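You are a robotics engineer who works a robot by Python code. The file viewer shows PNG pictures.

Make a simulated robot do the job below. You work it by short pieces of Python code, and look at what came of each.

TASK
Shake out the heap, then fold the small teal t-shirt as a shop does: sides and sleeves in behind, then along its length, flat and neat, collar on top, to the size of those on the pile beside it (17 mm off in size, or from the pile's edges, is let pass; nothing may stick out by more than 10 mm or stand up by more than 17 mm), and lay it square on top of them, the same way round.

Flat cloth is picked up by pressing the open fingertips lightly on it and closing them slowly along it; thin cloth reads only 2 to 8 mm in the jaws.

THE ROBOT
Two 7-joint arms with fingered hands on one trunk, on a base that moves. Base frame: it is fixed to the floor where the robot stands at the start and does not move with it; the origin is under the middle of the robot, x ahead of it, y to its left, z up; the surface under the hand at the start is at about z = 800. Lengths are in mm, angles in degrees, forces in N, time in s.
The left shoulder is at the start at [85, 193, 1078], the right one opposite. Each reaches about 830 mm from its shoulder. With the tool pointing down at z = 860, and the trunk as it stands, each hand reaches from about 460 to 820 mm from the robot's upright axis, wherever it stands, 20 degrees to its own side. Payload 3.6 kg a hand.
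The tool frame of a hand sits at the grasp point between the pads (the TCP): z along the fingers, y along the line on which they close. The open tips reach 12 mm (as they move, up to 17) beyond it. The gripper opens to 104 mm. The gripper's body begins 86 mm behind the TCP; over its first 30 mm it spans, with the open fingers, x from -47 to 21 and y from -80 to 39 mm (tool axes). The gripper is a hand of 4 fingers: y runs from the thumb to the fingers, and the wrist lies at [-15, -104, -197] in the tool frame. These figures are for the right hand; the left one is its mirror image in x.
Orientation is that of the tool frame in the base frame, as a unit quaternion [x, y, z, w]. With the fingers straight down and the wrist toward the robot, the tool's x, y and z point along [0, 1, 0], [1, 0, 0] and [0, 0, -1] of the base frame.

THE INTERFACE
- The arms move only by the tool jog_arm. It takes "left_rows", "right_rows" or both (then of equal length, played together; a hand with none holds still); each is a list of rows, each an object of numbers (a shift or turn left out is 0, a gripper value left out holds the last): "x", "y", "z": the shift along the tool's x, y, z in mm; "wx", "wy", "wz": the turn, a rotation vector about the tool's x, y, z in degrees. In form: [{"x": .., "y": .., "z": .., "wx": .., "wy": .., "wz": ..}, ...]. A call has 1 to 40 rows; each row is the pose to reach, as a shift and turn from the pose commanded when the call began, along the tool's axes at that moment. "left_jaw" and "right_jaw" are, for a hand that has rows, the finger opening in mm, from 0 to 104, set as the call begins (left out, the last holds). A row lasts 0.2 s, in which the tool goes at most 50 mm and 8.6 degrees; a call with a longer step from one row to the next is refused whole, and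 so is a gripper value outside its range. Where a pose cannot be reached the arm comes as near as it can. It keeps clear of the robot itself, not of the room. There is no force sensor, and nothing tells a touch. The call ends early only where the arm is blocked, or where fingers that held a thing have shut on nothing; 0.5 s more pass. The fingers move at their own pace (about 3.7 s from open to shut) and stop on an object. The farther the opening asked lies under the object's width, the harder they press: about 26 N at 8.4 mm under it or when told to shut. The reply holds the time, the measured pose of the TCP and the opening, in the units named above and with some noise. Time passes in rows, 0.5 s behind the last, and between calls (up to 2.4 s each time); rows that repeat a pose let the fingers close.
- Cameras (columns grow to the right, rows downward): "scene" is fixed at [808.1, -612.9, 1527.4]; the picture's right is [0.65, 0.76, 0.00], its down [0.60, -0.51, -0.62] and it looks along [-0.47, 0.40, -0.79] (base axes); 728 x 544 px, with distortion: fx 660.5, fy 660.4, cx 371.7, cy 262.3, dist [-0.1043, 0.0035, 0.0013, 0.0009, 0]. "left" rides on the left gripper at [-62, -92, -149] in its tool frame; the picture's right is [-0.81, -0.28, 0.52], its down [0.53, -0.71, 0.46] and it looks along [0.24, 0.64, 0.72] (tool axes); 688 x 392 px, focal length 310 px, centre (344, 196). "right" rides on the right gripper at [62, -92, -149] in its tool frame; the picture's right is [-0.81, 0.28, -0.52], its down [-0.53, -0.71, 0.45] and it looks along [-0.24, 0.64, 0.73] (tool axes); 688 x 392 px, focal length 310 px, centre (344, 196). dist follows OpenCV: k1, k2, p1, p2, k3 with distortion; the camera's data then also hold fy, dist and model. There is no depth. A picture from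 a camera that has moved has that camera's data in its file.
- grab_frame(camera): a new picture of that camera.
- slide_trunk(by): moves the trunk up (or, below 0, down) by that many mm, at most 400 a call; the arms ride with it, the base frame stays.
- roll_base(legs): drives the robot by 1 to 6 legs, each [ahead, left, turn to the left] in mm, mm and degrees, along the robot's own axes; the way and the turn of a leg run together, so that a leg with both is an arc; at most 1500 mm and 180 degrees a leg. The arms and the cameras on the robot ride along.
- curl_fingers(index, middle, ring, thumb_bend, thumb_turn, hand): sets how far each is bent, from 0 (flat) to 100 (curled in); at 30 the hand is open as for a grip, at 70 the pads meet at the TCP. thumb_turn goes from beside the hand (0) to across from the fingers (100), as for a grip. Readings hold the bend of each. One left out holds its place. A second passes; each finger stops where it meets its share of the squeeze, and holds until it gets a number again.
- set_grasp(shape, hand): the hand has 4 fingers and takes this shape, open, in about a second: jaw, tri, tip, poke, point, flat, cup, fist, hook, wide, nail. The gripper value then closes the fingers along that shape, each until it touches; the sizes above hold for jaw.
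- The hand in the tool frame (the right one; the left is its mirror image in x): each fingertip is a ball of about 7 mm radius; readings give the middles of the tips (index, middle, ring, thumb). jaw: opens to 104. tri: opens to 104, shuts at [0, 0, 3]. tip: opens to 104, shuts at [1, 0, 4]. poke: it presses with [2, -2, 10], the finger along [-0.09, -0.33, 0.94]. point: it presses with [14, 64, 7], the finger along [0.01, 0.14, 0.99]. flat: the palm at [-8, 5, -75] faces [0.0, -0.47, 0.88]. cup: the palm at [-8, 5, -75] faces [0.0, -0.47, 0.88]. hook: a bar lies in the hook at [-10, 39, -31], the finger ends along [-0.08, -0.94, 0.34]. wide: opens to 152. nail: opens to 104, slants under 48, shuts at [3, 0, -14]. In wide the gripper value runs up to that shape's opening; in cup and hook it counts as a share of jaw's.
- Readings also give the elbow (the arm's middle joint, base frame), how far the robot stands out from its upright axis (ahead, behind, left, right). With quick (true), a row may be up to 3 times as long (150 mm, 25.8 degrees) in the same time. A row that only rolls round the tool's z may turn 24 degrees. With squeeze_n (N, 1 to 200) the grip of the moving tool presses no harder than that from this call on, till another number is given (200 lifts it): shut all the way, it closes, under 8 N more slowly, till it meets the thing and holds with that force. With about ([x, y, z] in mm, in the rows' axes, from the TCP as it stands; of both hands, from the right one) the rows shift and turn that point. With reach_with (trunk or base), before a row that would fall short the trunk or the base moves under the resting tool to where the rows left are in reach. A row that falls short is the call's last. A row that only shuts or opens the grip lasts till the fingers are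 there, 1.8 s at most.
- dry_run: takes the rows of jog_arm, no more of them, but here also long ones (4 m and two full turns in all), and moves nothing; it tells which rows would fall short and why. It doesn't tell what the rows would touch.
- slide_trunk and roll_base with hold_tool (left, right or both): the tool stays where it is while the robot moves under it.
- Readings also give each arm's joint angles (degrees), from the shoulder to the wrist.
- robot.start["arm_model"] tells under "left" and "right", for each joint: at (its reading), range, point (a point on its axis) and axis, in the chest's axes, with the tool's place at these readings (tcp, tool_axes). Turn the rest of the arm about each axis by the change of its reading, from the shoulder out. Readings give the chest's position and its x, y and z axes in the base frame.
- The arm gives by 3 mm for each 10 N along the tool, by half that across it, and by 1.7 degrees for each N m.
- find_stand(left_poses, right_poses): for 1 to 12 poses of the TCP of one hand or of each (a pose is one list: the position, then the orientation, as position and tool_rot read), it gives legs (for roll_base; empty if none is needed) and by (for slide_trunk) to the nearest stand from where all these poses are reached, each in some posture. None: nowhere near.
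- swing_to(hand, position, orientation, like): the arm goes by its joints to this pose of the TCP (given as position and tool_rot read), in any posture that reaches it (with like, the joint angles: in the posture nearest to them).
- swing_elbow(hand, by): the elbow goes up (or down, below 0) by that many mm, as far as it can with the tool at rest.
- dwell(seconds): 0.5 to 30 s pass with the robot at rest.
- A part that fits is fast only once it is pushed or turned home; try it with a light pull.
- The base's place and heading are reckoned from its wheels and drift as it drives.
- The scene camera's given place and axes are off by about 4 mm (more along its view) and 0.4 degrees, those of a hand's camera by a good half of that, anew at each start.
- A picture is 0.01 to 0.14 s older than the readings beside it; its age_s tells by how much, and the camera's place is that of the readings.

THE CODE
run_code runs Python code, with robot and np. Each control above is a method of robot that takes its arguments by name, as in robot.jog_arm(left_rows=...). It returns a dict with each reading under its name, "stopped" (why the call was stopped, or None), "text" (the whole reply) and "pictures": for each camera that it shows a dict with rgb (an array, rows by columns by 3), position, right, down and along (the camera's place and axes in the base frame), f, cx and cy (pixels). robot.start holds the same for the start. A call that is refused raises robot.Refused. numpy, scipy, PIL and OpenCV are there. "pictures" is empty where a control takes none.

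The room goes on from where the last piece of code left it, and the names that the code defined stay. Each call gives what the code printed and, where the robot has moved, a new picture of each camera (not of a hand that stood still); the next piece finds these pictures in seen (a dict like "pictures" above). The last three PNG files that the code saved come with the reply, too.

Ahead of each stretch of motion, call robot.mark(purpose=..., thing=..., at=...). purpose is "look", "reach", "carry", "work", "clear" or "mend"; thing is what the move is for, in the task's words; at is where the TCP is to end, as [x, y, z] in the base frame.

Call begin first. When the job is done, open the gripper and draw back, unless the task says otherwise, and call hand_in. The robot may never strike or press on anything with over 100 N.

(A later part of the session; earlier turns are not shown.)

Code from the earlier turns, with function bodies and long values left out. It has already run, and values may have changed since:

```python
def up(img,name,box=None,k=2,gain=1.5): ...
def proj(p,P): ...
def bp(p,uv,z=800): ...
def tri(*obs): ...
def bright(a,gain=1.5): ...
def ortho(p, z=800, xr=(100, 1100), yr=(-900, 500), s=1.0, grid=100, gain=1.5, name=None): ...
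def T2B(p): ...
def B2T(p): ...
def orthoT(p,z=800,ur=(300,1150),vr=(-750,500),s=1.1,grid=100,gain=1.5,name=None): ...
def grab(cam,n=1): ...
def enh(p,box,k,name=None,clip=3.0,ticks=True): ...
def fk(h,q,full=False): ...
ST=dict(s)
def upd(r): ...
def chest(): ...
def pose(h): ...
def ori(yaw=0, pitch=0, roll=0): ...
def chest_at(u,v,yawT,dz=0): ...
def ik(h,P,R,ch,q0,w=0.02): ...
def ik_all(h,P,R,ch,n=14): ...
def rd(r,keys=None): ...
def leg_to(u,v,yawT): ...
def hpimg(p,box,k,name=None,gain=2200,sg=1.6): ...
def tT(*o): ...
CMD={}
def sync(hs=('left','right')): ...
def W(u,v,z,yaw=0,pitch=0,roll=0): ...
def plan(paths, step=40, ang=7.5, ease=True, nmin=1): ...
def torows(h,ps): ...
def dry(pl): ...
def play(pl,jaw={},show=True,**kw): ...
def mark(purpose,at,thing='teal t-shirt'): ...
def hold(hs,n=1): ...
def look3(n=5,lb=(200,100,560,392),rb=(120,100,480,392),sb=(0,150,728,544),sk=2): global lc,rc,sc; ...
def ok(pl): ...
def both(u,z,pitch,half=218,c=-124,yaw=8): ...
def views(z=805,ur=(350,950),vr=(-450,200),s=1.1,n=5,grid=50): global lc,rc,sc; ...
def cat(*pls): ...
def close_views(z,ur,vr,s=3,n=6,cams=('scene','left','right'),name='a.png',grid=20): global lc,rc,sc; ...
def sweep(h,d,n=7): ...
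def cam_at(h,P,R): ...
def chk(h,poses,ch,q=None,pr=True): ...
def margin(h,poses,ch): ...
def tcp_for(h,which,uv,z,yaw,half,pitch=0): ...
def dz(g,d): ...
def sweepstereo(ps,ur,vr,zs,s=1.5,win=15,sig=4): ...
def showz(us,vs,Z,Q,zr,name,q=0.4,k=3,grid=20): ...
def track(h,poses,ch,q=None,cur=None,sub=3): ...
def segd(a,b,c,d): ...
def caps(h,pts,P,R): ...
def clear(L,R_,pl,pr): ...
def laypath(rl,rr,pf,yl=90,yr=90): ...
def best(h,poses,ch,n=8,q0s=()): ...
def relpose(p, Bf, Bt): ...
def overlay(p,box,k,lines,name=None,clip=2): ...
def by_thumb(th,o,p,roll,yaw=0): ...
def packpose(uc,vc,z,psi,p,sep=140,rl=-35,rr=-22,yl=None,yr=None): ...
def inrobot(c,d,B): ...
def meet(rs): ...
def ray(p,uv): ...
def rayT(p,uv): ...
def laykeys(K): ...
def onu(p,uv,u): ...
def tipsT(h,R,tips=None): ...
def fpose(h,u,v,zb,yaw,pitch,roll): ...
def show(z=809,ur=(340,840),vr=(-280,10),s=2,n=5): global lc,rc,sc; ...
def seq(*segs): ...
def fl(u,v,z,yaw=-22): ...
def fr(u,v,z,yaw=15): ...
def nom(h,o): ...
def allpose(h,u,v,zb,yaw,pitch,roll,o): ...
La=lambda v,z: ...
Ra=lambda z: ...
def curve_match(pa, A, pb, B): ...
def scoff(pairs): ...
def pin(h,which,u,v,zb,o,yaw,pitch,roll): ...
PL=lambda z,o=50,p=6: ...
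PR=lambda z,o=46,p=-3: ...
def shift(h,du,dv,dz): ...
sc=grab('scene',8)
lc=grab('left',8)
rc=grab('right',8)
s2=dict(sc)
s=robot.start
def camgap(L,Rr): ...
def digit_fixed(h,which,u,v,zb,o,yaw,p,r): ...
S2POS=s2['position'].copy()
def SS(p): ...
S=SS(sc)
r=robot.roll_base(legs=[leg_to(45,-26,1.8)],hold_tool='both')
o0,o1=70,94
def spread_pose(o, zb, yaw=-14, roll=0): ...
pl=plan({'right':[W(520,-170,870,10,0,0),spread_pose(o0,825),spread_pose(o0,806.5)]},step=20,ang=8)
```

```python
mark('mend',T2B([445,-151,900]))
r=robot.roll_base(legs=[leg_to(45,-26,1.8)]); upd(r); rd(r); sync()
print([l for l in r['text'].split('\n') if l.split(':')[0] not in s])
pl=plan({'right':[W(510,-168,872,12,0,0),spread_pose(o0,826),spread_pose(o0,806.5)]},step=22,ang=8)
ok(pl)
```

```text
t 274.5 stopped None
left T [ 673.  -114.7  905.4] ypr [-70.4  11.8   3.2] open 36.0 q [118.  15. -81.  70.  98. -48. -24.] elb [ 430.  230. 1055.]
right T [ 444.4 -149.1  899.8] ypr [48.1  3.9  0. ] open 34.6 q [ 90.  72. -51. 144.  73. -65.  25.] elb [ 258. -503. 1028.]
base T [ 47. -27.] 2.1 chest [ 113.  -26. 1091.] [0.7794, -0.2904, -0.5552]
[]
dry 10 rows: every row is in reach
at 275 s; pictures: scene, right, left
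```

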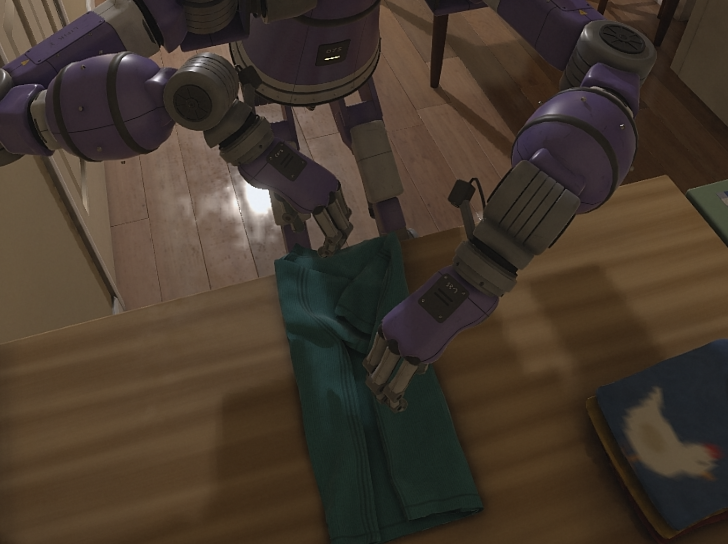

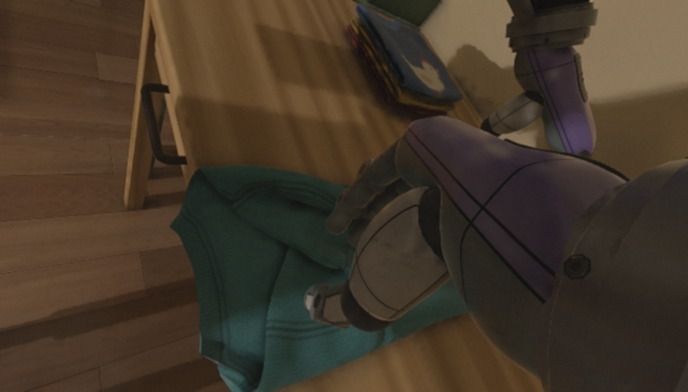

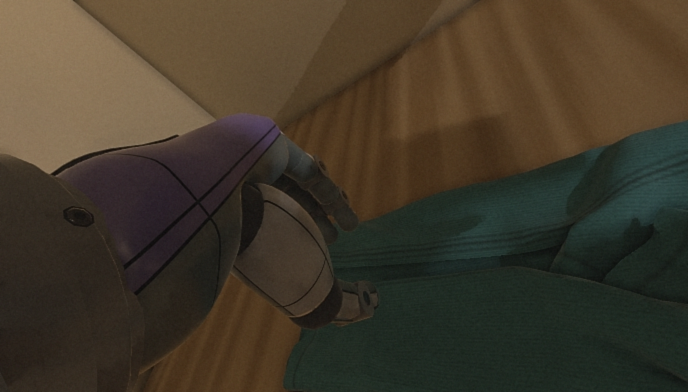

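```python
def spread_pose(o,zb,yaw=-14,roll=0,p=1.0):
    R=ori(yaw,p,roll); t=tipsT('right',R,nom('right',o)); m=t[:2].mean(0)
    return W(570-m[0],-184-m[1],zb+7.5-t[:,2].min(),yaw,p,roll)
g=spread_pose(o0,806.8); print((tipsT('right',g[1],nom('right',o0))+B2T(g[0])).round(1).tolist())
mark('mend',g[0])
pl=seq(({'right':[W(510,-168,872,12,0,0),spread_pose(o0,822)]},dict(step=24,ang=8)),({'right':[g]},dict(step=7)))
if ok(pl):
    play(pl,{'right':o0},show=False)
    pl={'right':[spread_pose(o,806.8) for o in (72,77,82,88,94,94)]+[spread_pose(94,818),spread_pose(94,840)]}
    if ok(pl):
        play(pl,{'right':94})
        show()
        enh(lc,(340,100,688,392),4,'l.png')
        enh(rc,(100,100,520,392),3,'r.png')
```

```text
[[572.1, -175.8, 814.4], [567.9, -192.2, 814.4], [563.9, -208.2, 818.4], [488.4, -161.1, 814.3]]
dry 13 rows: every row is in reach
NOTE ["right joints allow a turn about the tool's z of: [80.0, -190.0]"]
dry 8 rows: every row is in reach
t 279.7 stopped None
left T [ 673.3 -114.8  904.9] ypr [-70.4  11.8   3.2] open 36.0 q [118.  15. -81.  70.  98. -48. -24.] elb [ 430.  230. 1055.]
right T [ 518.  -168.7  851.1] ypr [-14.1   0.9  -0.2] open 94.9 q [  90.   48.  -60.  136.   37. -108.   83.] elb [ 342. -426.  966.]
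base T [ 46.8 -26.9] 2.1 chest [ 114.  -26. 1091.] [0.7793, -0.2903, -0.5554]
NOTE ["right joints allow a turn about the tool's z of: [70.0, -260.0]"]
at 280 s; pictures: scene, right, a.png, l.png, r.png
```

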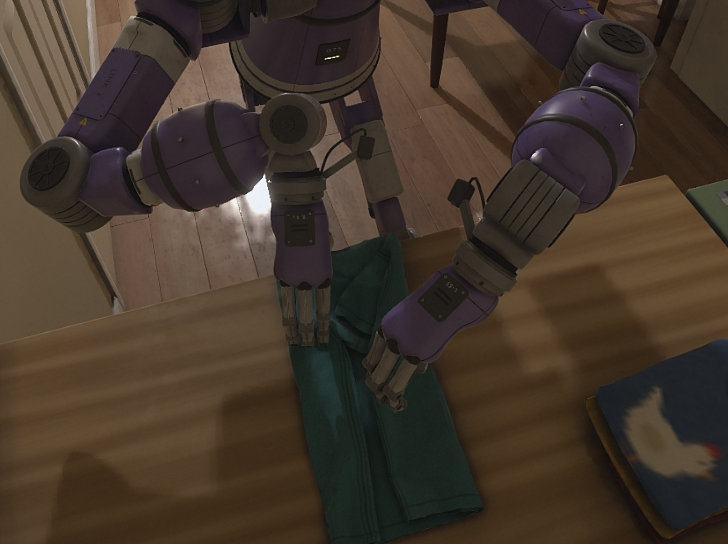

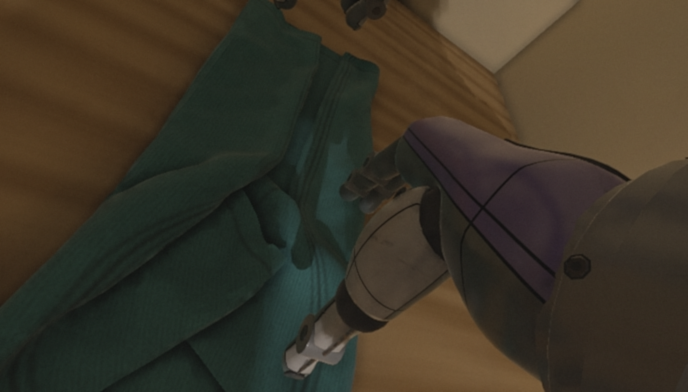

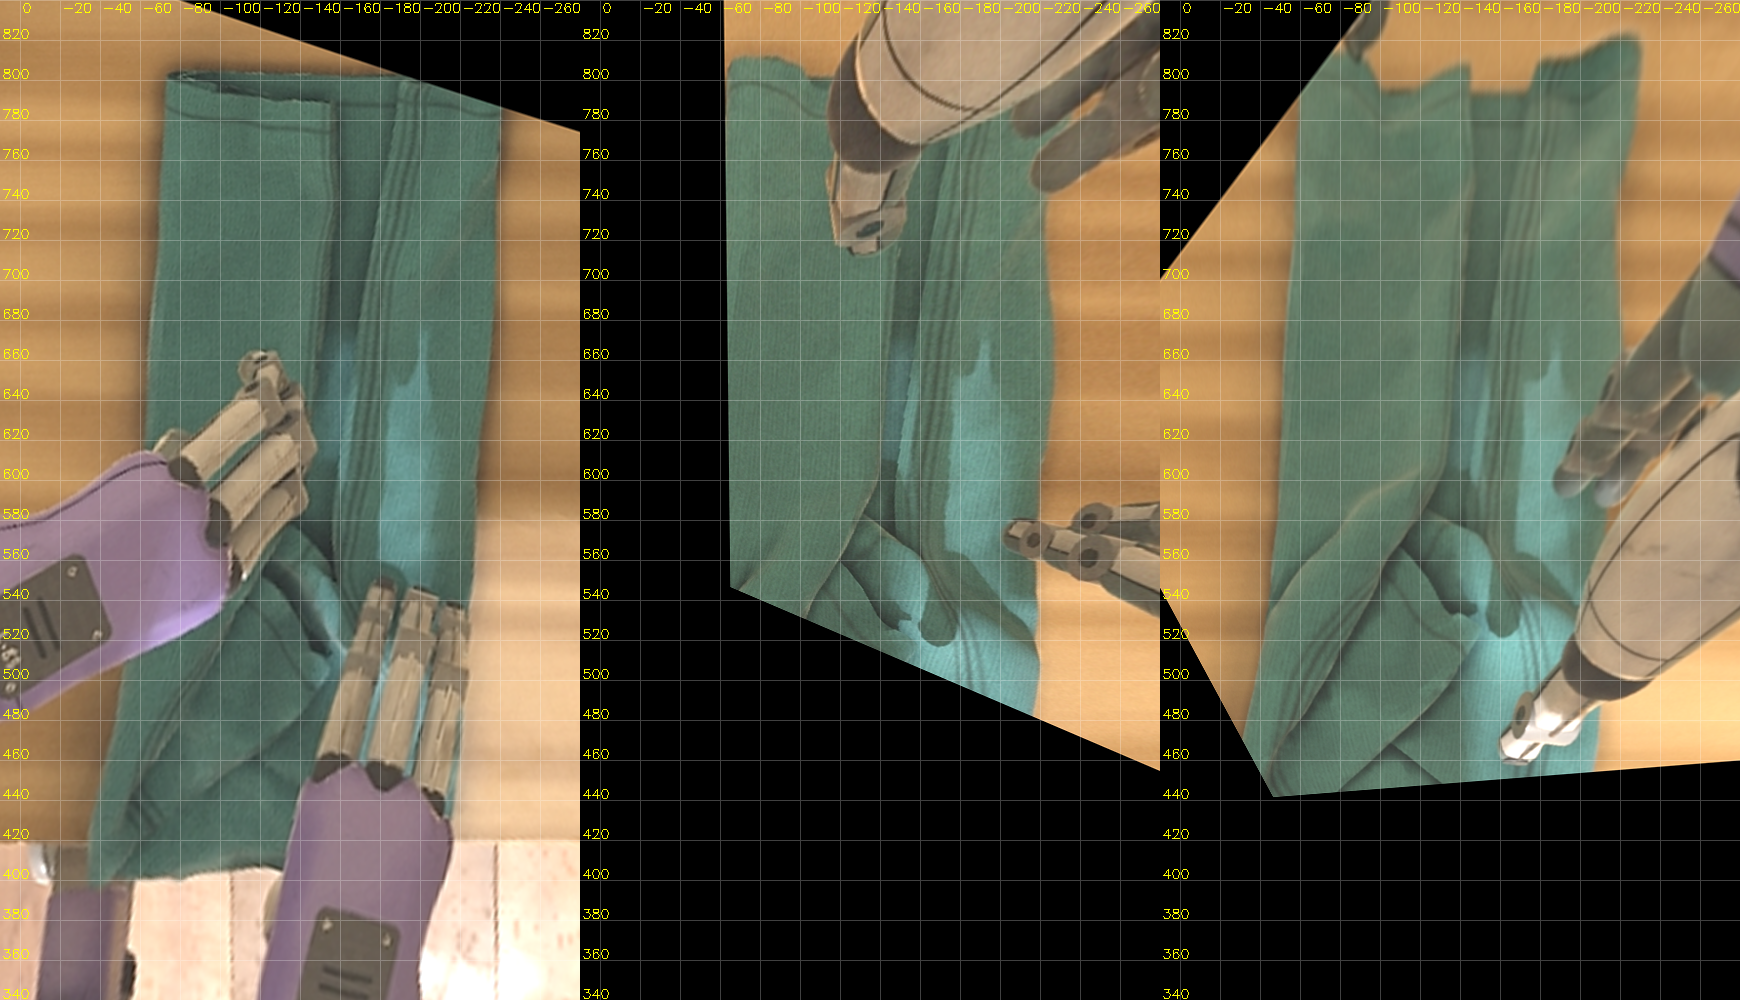

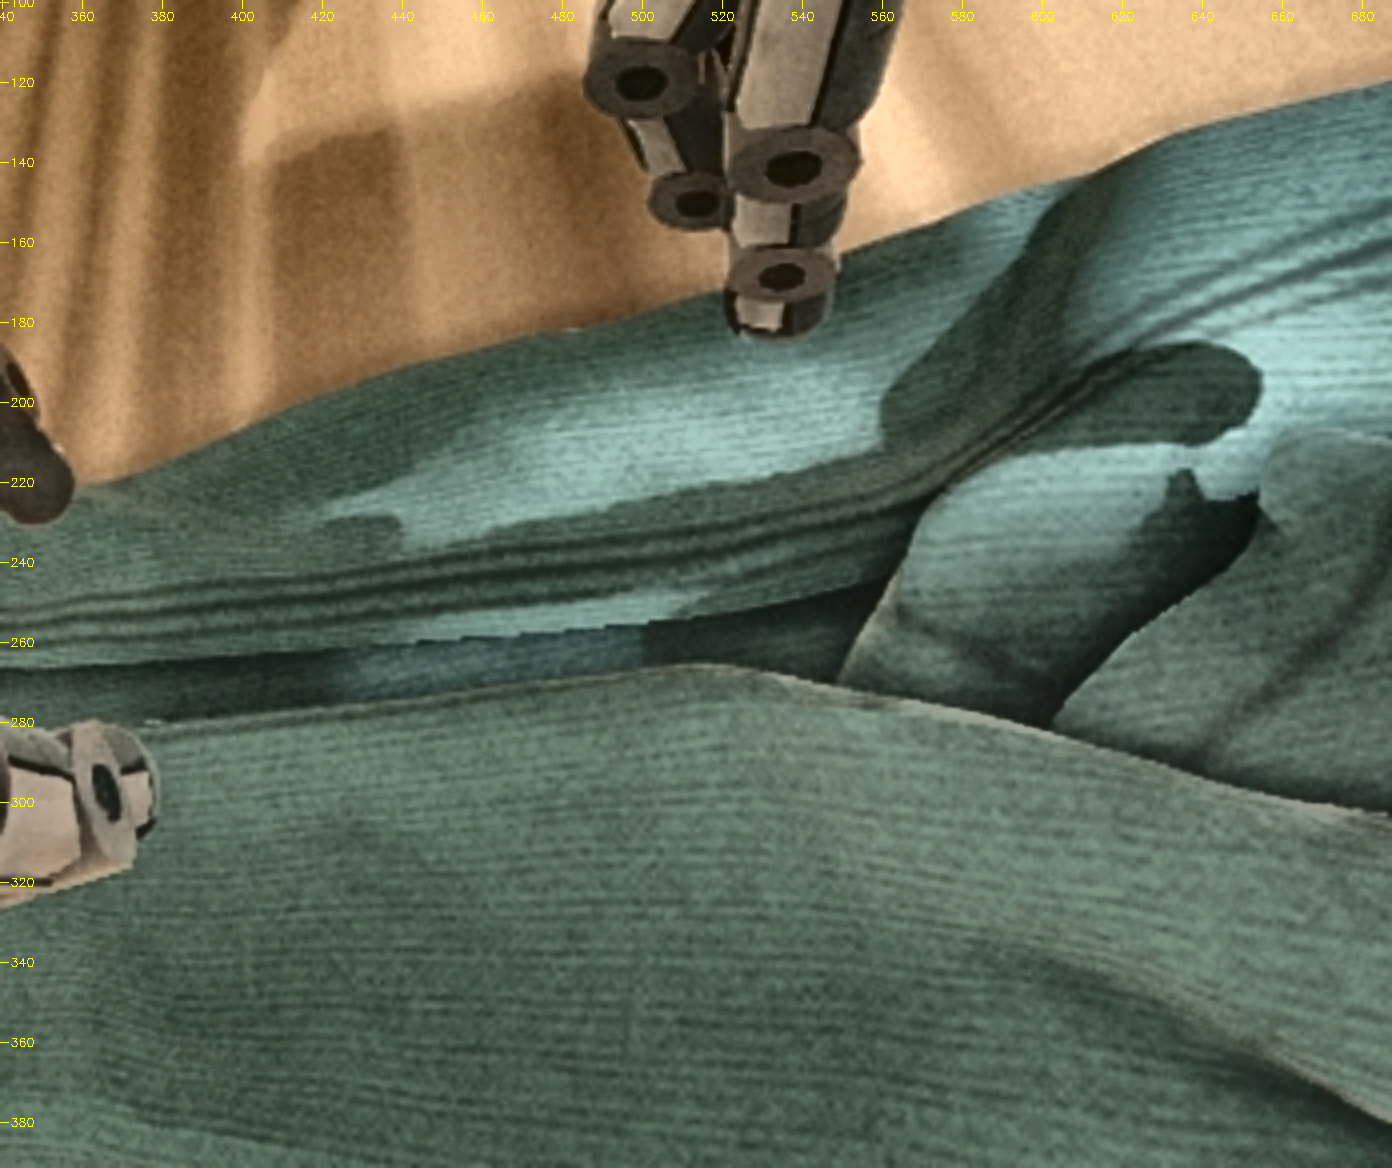

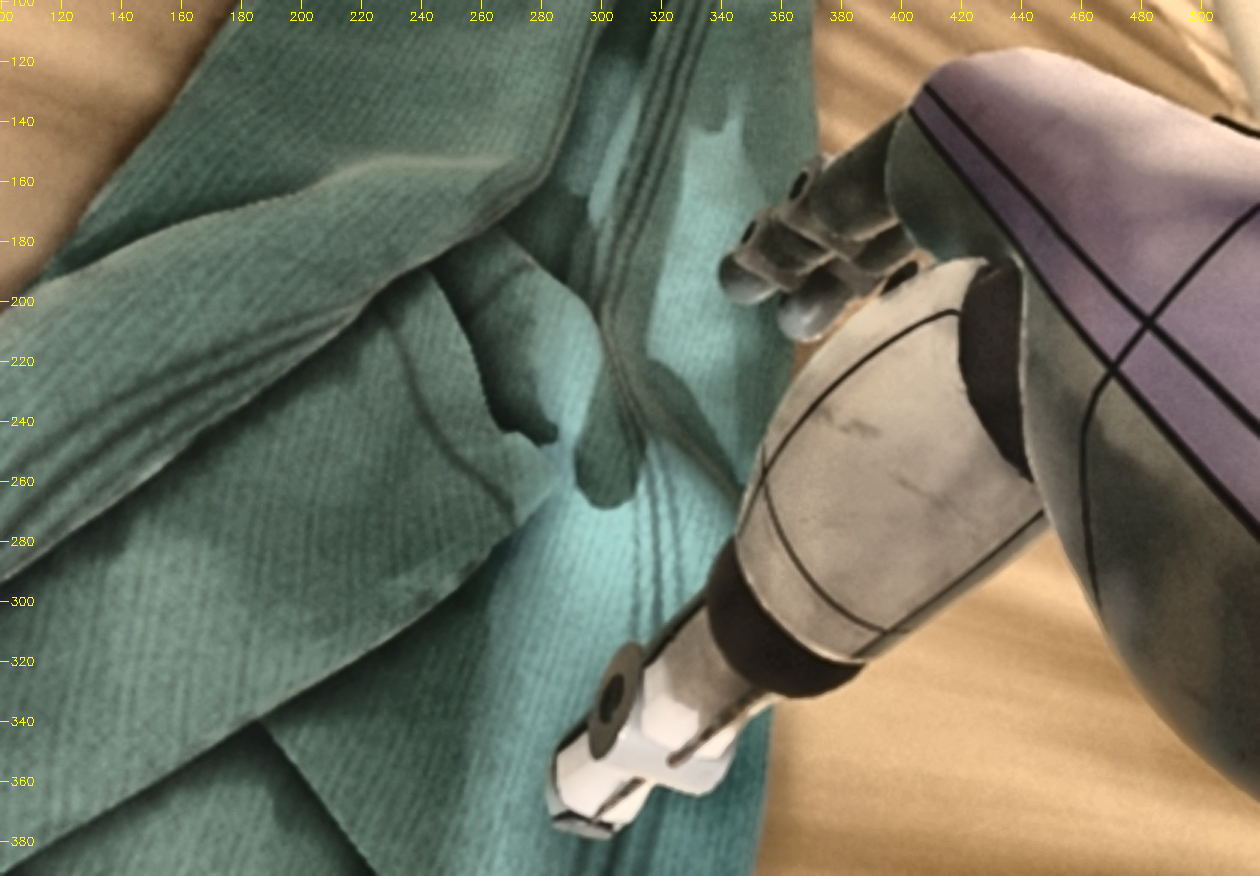

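```python
print('shadow tip',tT((lc,(654.5,195)),(rc,(302,269))))
print('cuff kink',tT((lc,(653,223)),(rc,(266,243))))
print('right seam'); curve_match(lc,[(520,233),(560,224),(580,213),(600,201),(620,187),(650,173),(680,161)],rc,[(325,110),(313,150),(305,180),(302,205),(307,225),(314,245),(318,270),(319,300),(318,320)])
print('cuff stitch'); curve_match(lc,[(643,286),(655,270),(670,250),(683,232)],rc,[(226,202),(235,220),(243,243),(258,259),(271,275)])
print('cuff edge'); curve_match(lc,[(605,278),(620,260),(635,248),(648,236)],rc,[(243,188),(252,205),(258,225),(263,241),(270,244)])
print('tip',tT((lc,(660,209)),(rc,(286,255))))
for uv in [(272,276),(255,292),(230,311),(205,327),(186,339)]:
    print(uv,[B2T(bp(rc,uv,z)).round(0) for z in (812,820)])
```

```text
shadow tip (array([ 519. , -160.7,  817.1]), array([1., 1.]))
cuff kink (array([ 527.1, -134.5,  826.3]), array([4.6, 4.6]))
right seam
   [ 589.7 -145.3  837.3] [0.1 0.1]
   [ 567.9 -143.   840.5] [0.1 0.1]
   [ 557.6 -137.8  854.7] [0. 0.]
   [ 549.  -133.   867.9] [0. 0.]
   [ 541.9 -128.2  881.5] [0. 0.]
   [ 532.8 -125.1  890. ] [0. 0.]
   [ 525.1 -122.8  895.3] [0. 0.]
cuff stitch
   [ 540.8 -123.   786.1] [0. 0.]
   [ 532.7 -129.4  790.7] [0. 0.]
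   [ 523.4 -136.1  799. ] [0. 0.]
   [ 515.3 -142.2  804.8] [0.1 0.1]
cuff edge
   [ 556.6 -129.1  790.3] [0. 0.]
   [ 545.  -142.1  784.3] [0. 0.]
   [ 537.2 -139.9  800.5] [0.3 0.3]
   [ 531.  -137.1  814.8] [1.5 1.5]
tip (array([ 522.1, -145.9,  824.8]), array([1.4, 1.4]))
(272, 276) [array([ 511., -142.,  812.]), array([ 508., -140.,  820.])]
(255, 292) [array([ 499., -134.,  812.]), array([ 497., -132.,  820.])]
(230, 311) [array([ 486., -123.,  812.]), array([ 484., -121.,  820.])]
(205, 327) [array([ 476., -112.,  812.]), array([ 474., -111.,  820.])]
(186, 339) [array([ 469., -105.,  812.]), array([ 468., -104.,  820.])]
at 280 s; pictures: none, as the robot has not moved
```

```python
g=pin('right','thumb',488,-146,810.5,36,45,2,0)
gp=B2T(g[0]); print(gp.round(1),(tipsT('right',g[1],nom('right',36))+gp).round(0).tolist())
mark('mend',g[0])
pl=seq(({'right':[W(510,-145,866,20,2,0),W(gp[0],gp[1],848,45,2,0)]},dict(step=20,ang=6.2)),({'right':[g]},dict(step=11)))
print([camgap(CMD['left'],b)[1] for b in pl['right']])
if ok(pl):
    play(pl,{'right':36})
    show()
    enh(lc,(440,100,688,392),4,'l.png')
    enh(rc,(160,140,440,392),5,'r.png')
```

```text
[ 506.  -128.   821.7] [[520.0, -106.0, 818.0], [532.0, -118.0, 818.0], [543.0, -130.0, 822.0], [488.0, -146.0, 818.0]]
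[124, 117, 109, 101, 95, 89, 84, 81, 79, 78, 79, 80, 83, 87, 89]
dry 15 rows: every row is in reach
t 283.3 stopped None
left T [ 673.2 -114.7  904.9] ypr [-70.4  11.8   3.2] open 36.0 q [118.  15. -81.  70.  98. -48. -24.] elb [ 430.  230. 1055.]
right T [ 506.3 -128.   821.1] ypr [44.9  2.   0.1] open 36.6 q [ 86.  59. -60. 130.  58. -62.  24.] elb [ 298. -468.  979.]
base T [ 46.8 -26.9] 2.1 chest [ 114.  -26. 1090.] [0.7786, -0.2901, -0.5565]
NOTE ["right joints allow a turn about the tool's z of: [130.0, -160.0]"]
at 283 s; pictures: scene, right, a.png, l.png, r.png
```

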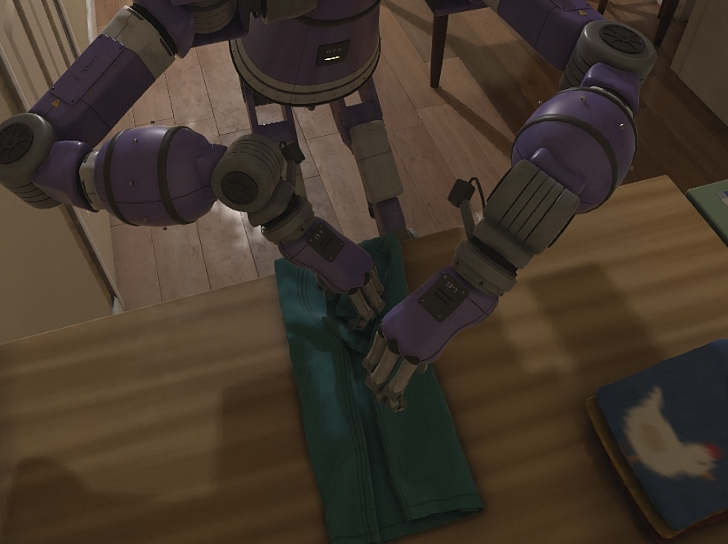

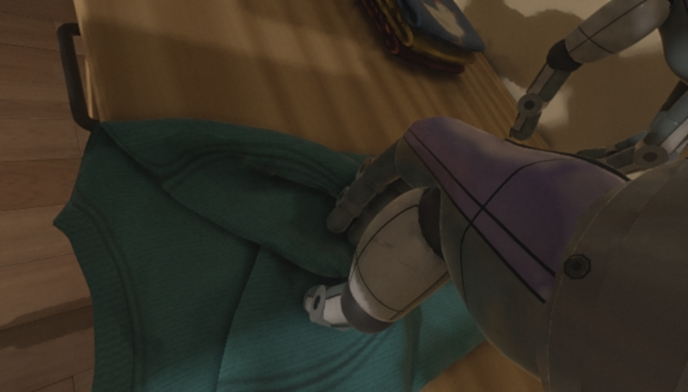

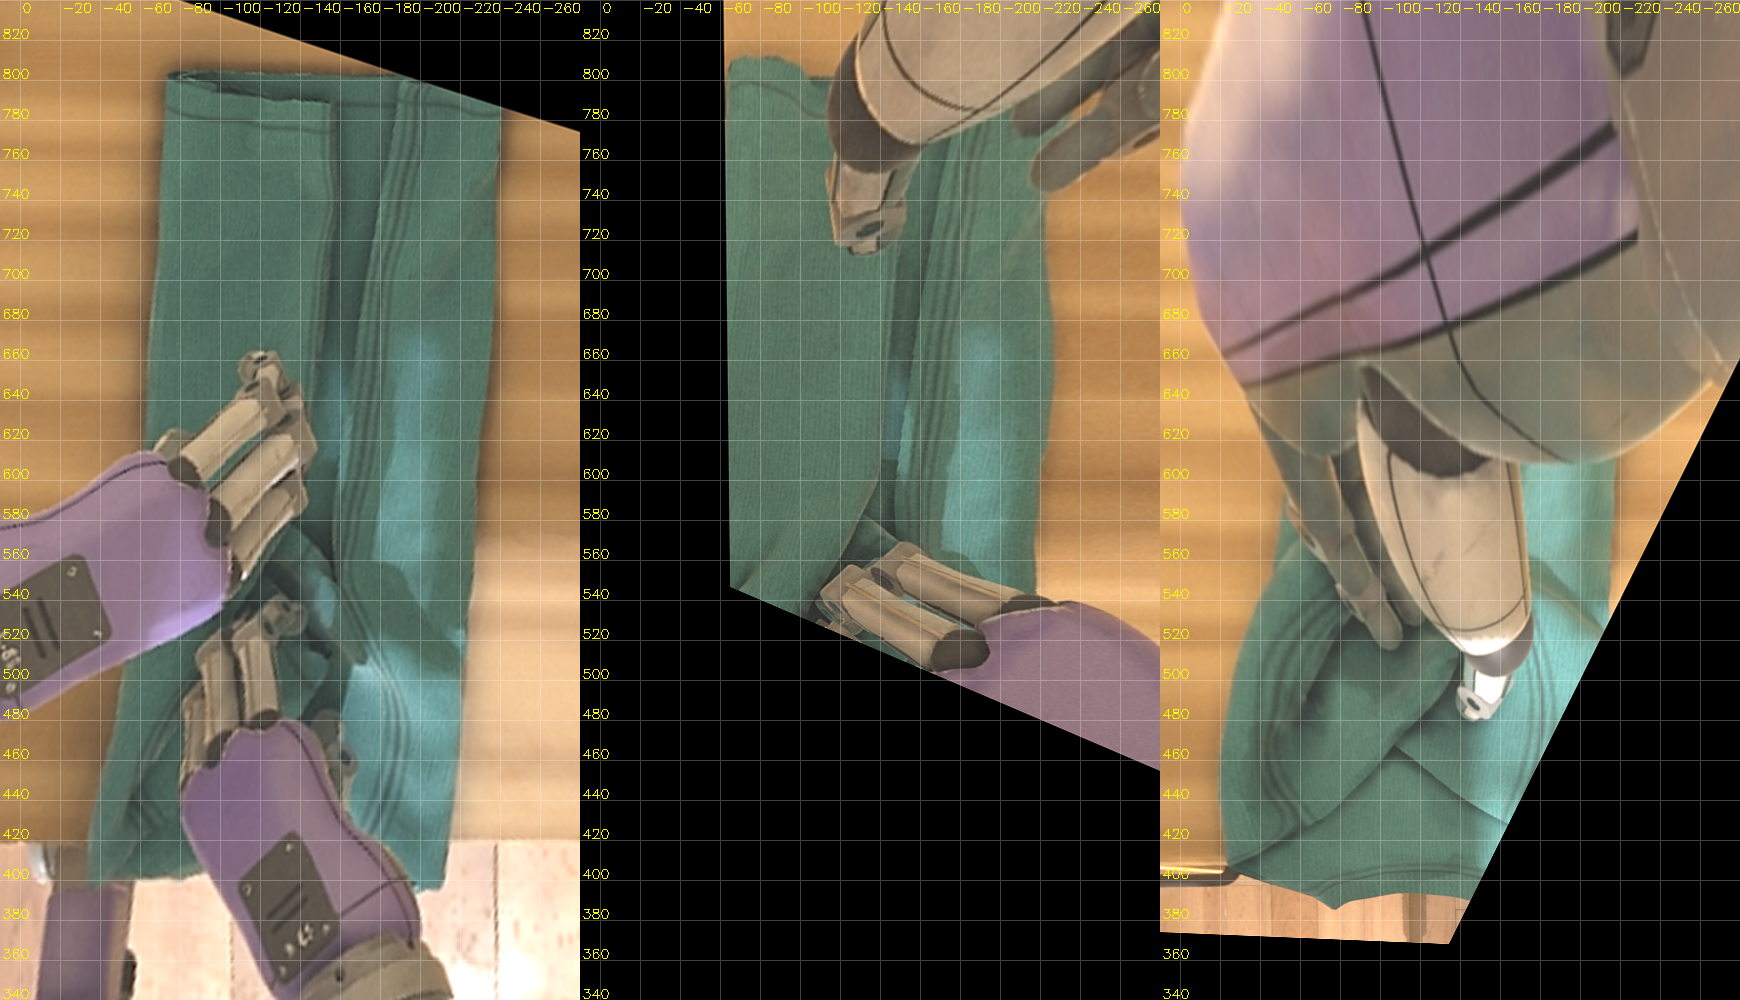

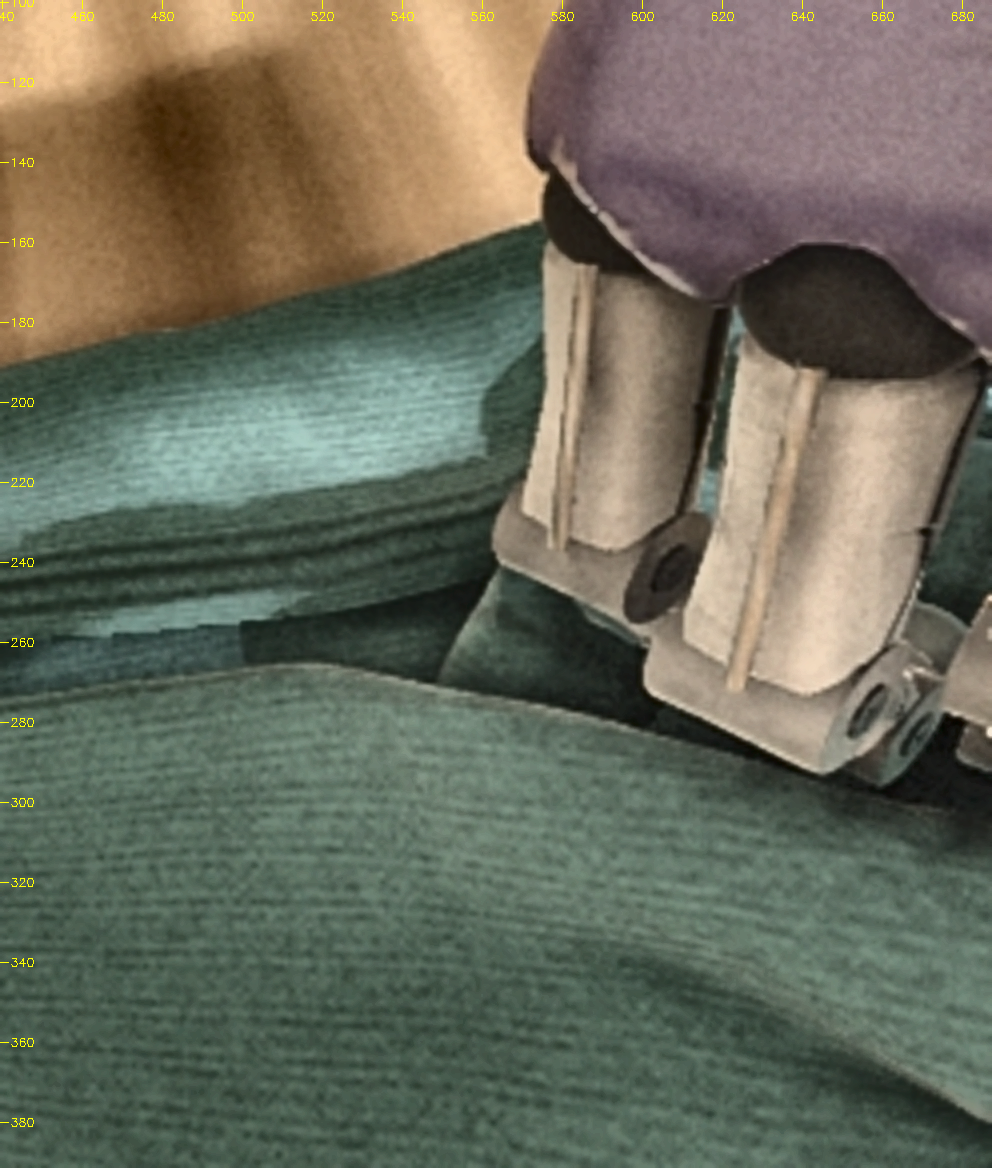

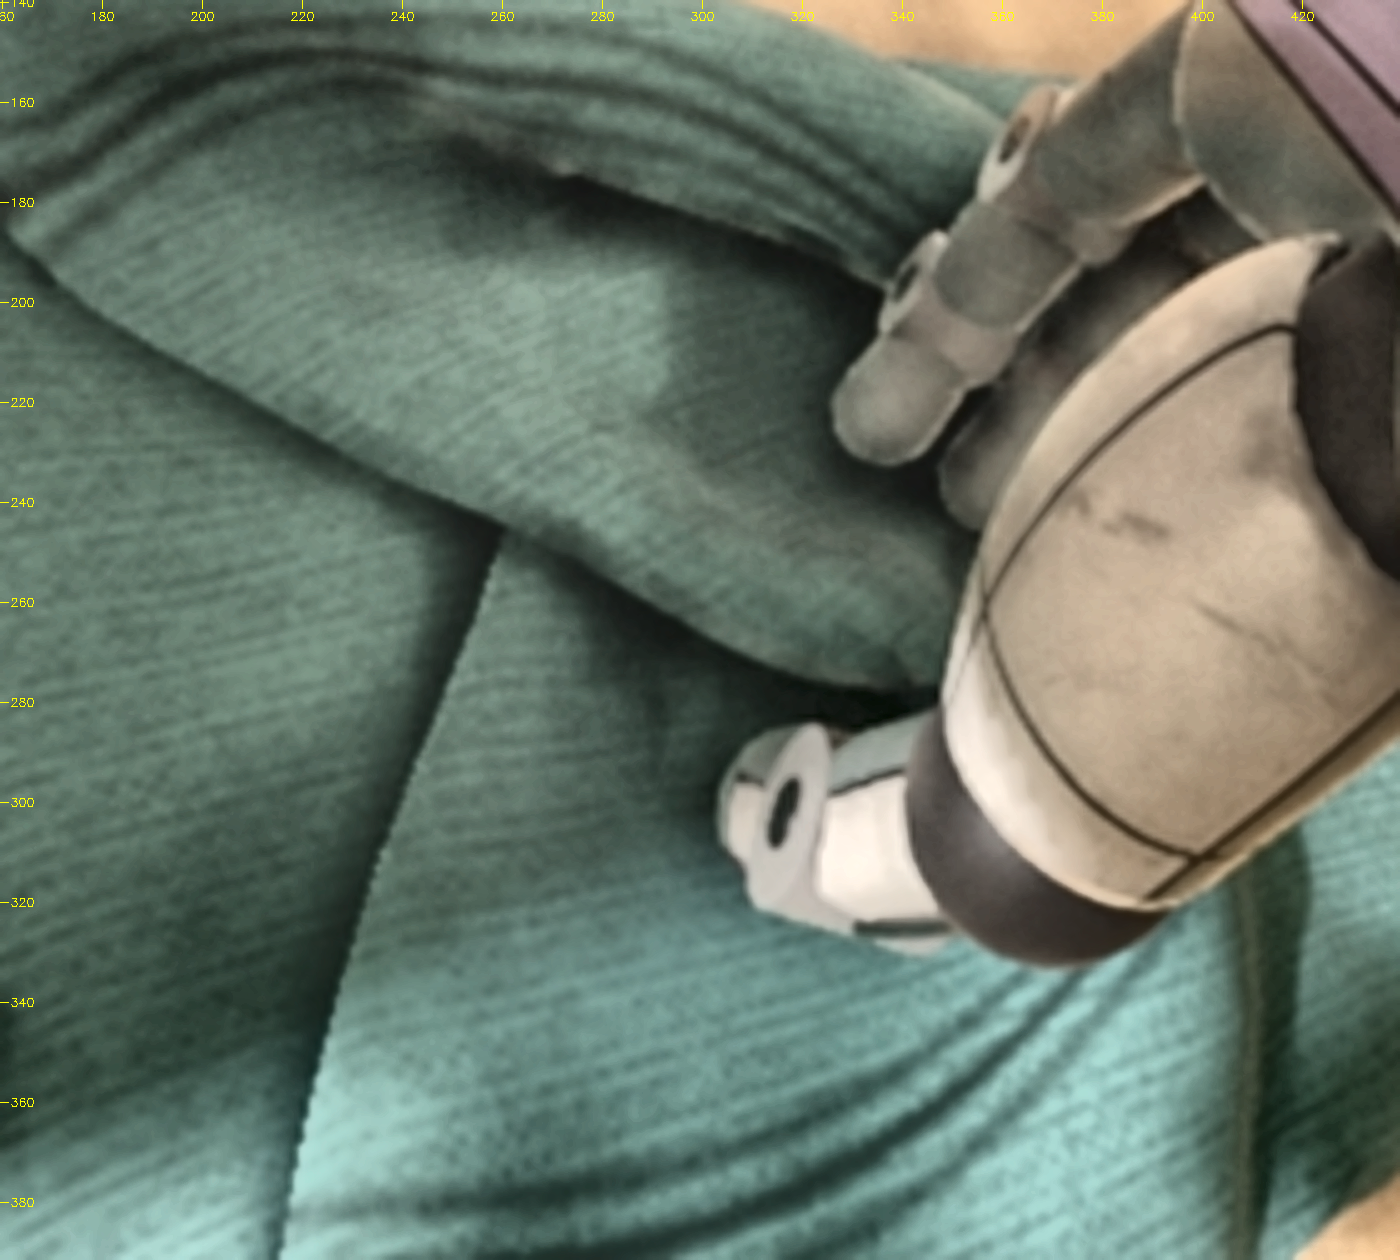

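```python
mark('mend',T2B([496,-146,852]))
pl={'right':sweep('right',-5,7)}
play(pl,{'right':0},show=False); print(ST['right_fingertips'])
pl=plan({'right':[W(502,-134,838,44,4,0),W(499,-141,856,40,8,0)]},step=8,ang=4)
if ok(pl):
    play(pl)
    show()
    enh(lc,(440,100,688,392),4,'l.png')
    enh(rc,(60,100,440,392),4,'r.png')
```

```text
NOTE ["right joints allow a turn about the tool's z of: [130.0, -160.0]"]
[[7.1, 2.8, 4.2], [-12.9, -0.1, 4.1], [-27.6, 0.4, -1.1], [0.7, -6.2, 4.6]]
dry 6 rows: every row is in reach
t 288.3 stopped None
left T [ 673.2 -114.7  904.9] ypr [-70.4  11.8   3.2] open 36.0 q [118.  15. -81.  70.  98. -48. -24.] elb [ 430.  230. 1055.]
right T [ 499.2 -140.9  856. ] ypr [40.  8. -0.] open 0.0 q [ 84.  66. -56. 137.  56. -60.  32.] elb [ 272. -488.  996.]
base T [ 46.7 -26.9] 2.1 chest [ 114.  -26. 1090.] [0.7786, -0.29, -0.5564]
NOTE ["right joints allow a turn about the tool's z of: [120.0, -210.0]"]
at 288 s; pictures: scene, right, a.png, l.png, r.png
```

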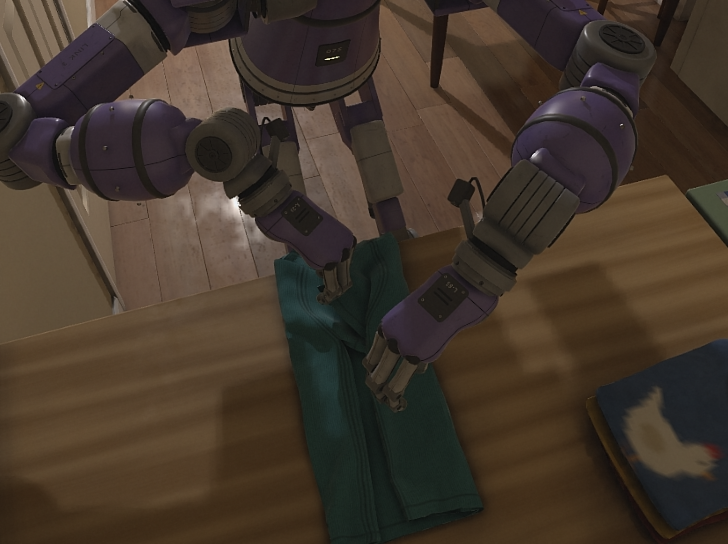

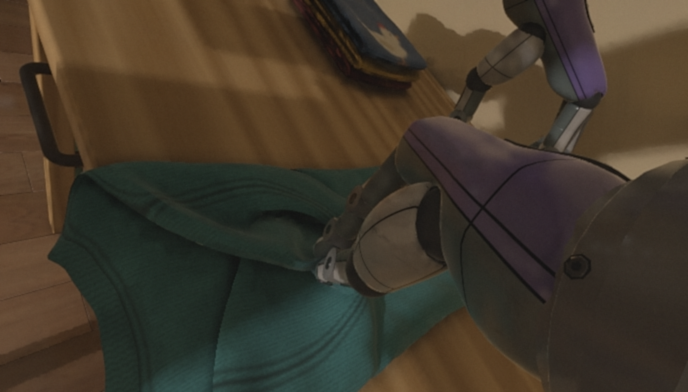

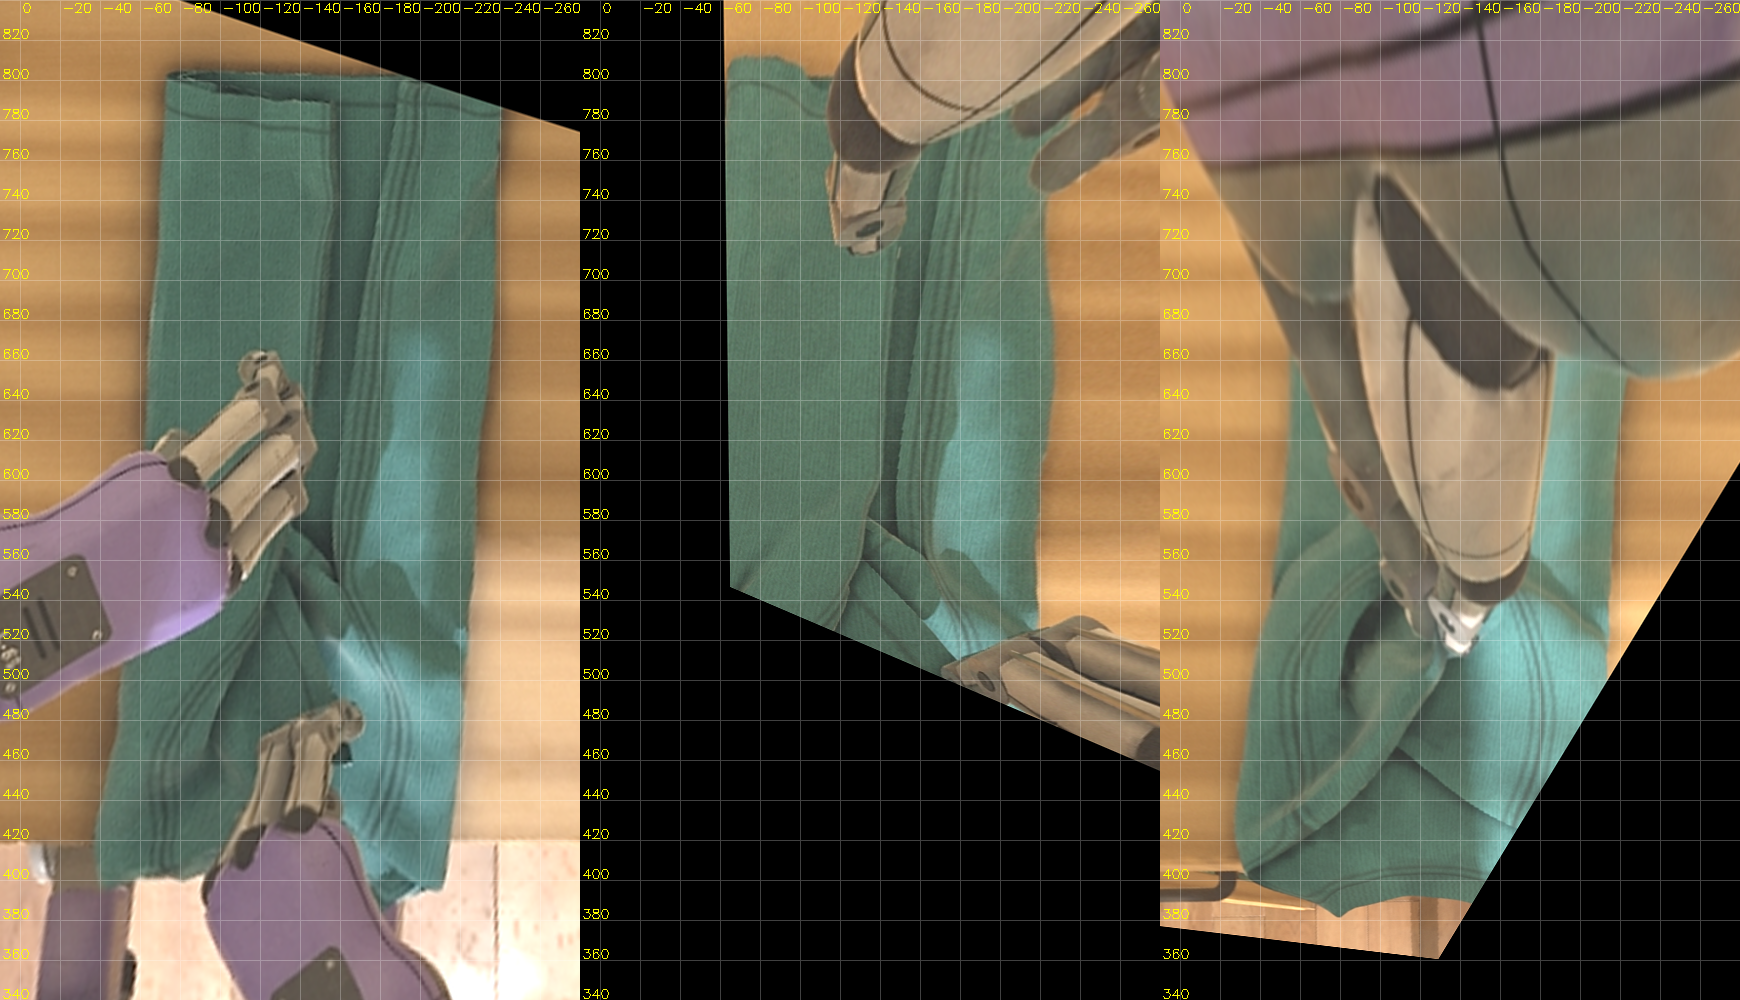

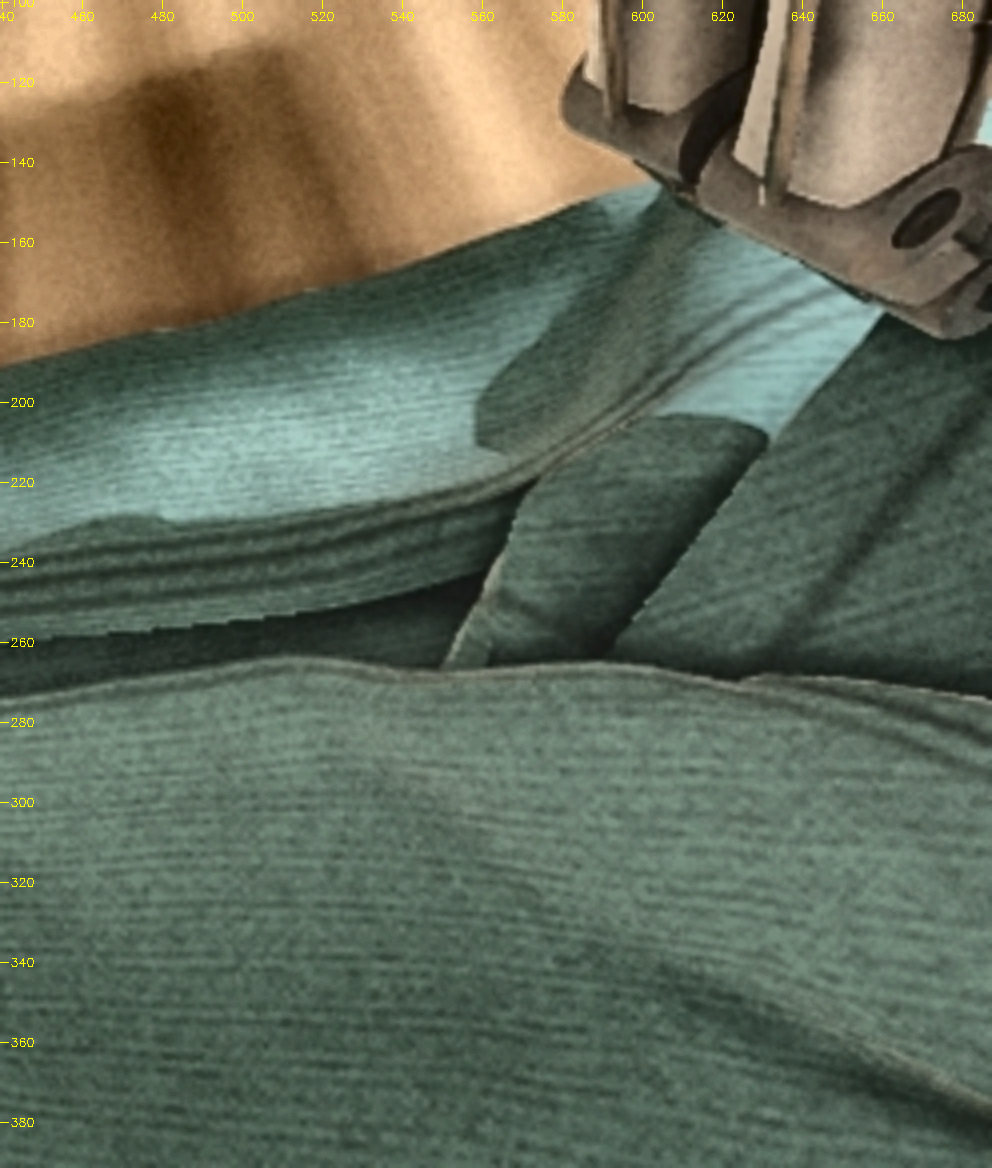

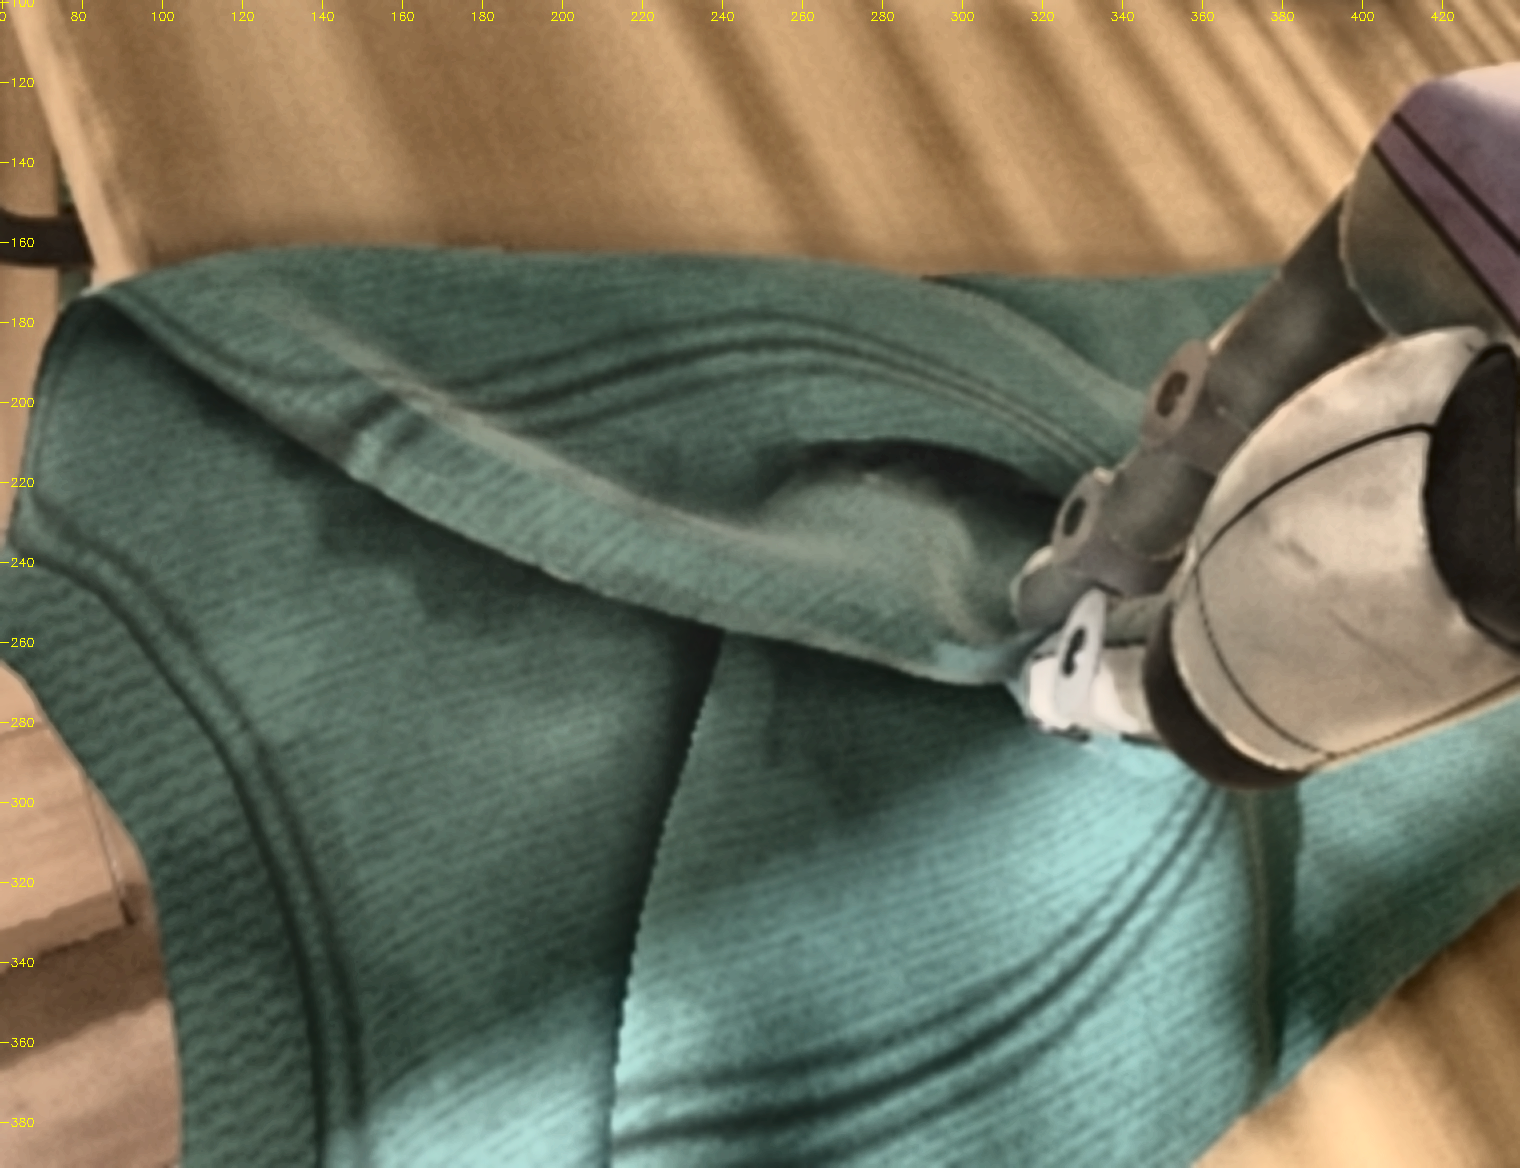

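```python
sc=grab('scene',8)
enh(sc,(290,240,420,380),9,'s.png')
```

```text
at 288 s; pictures: s.png
```

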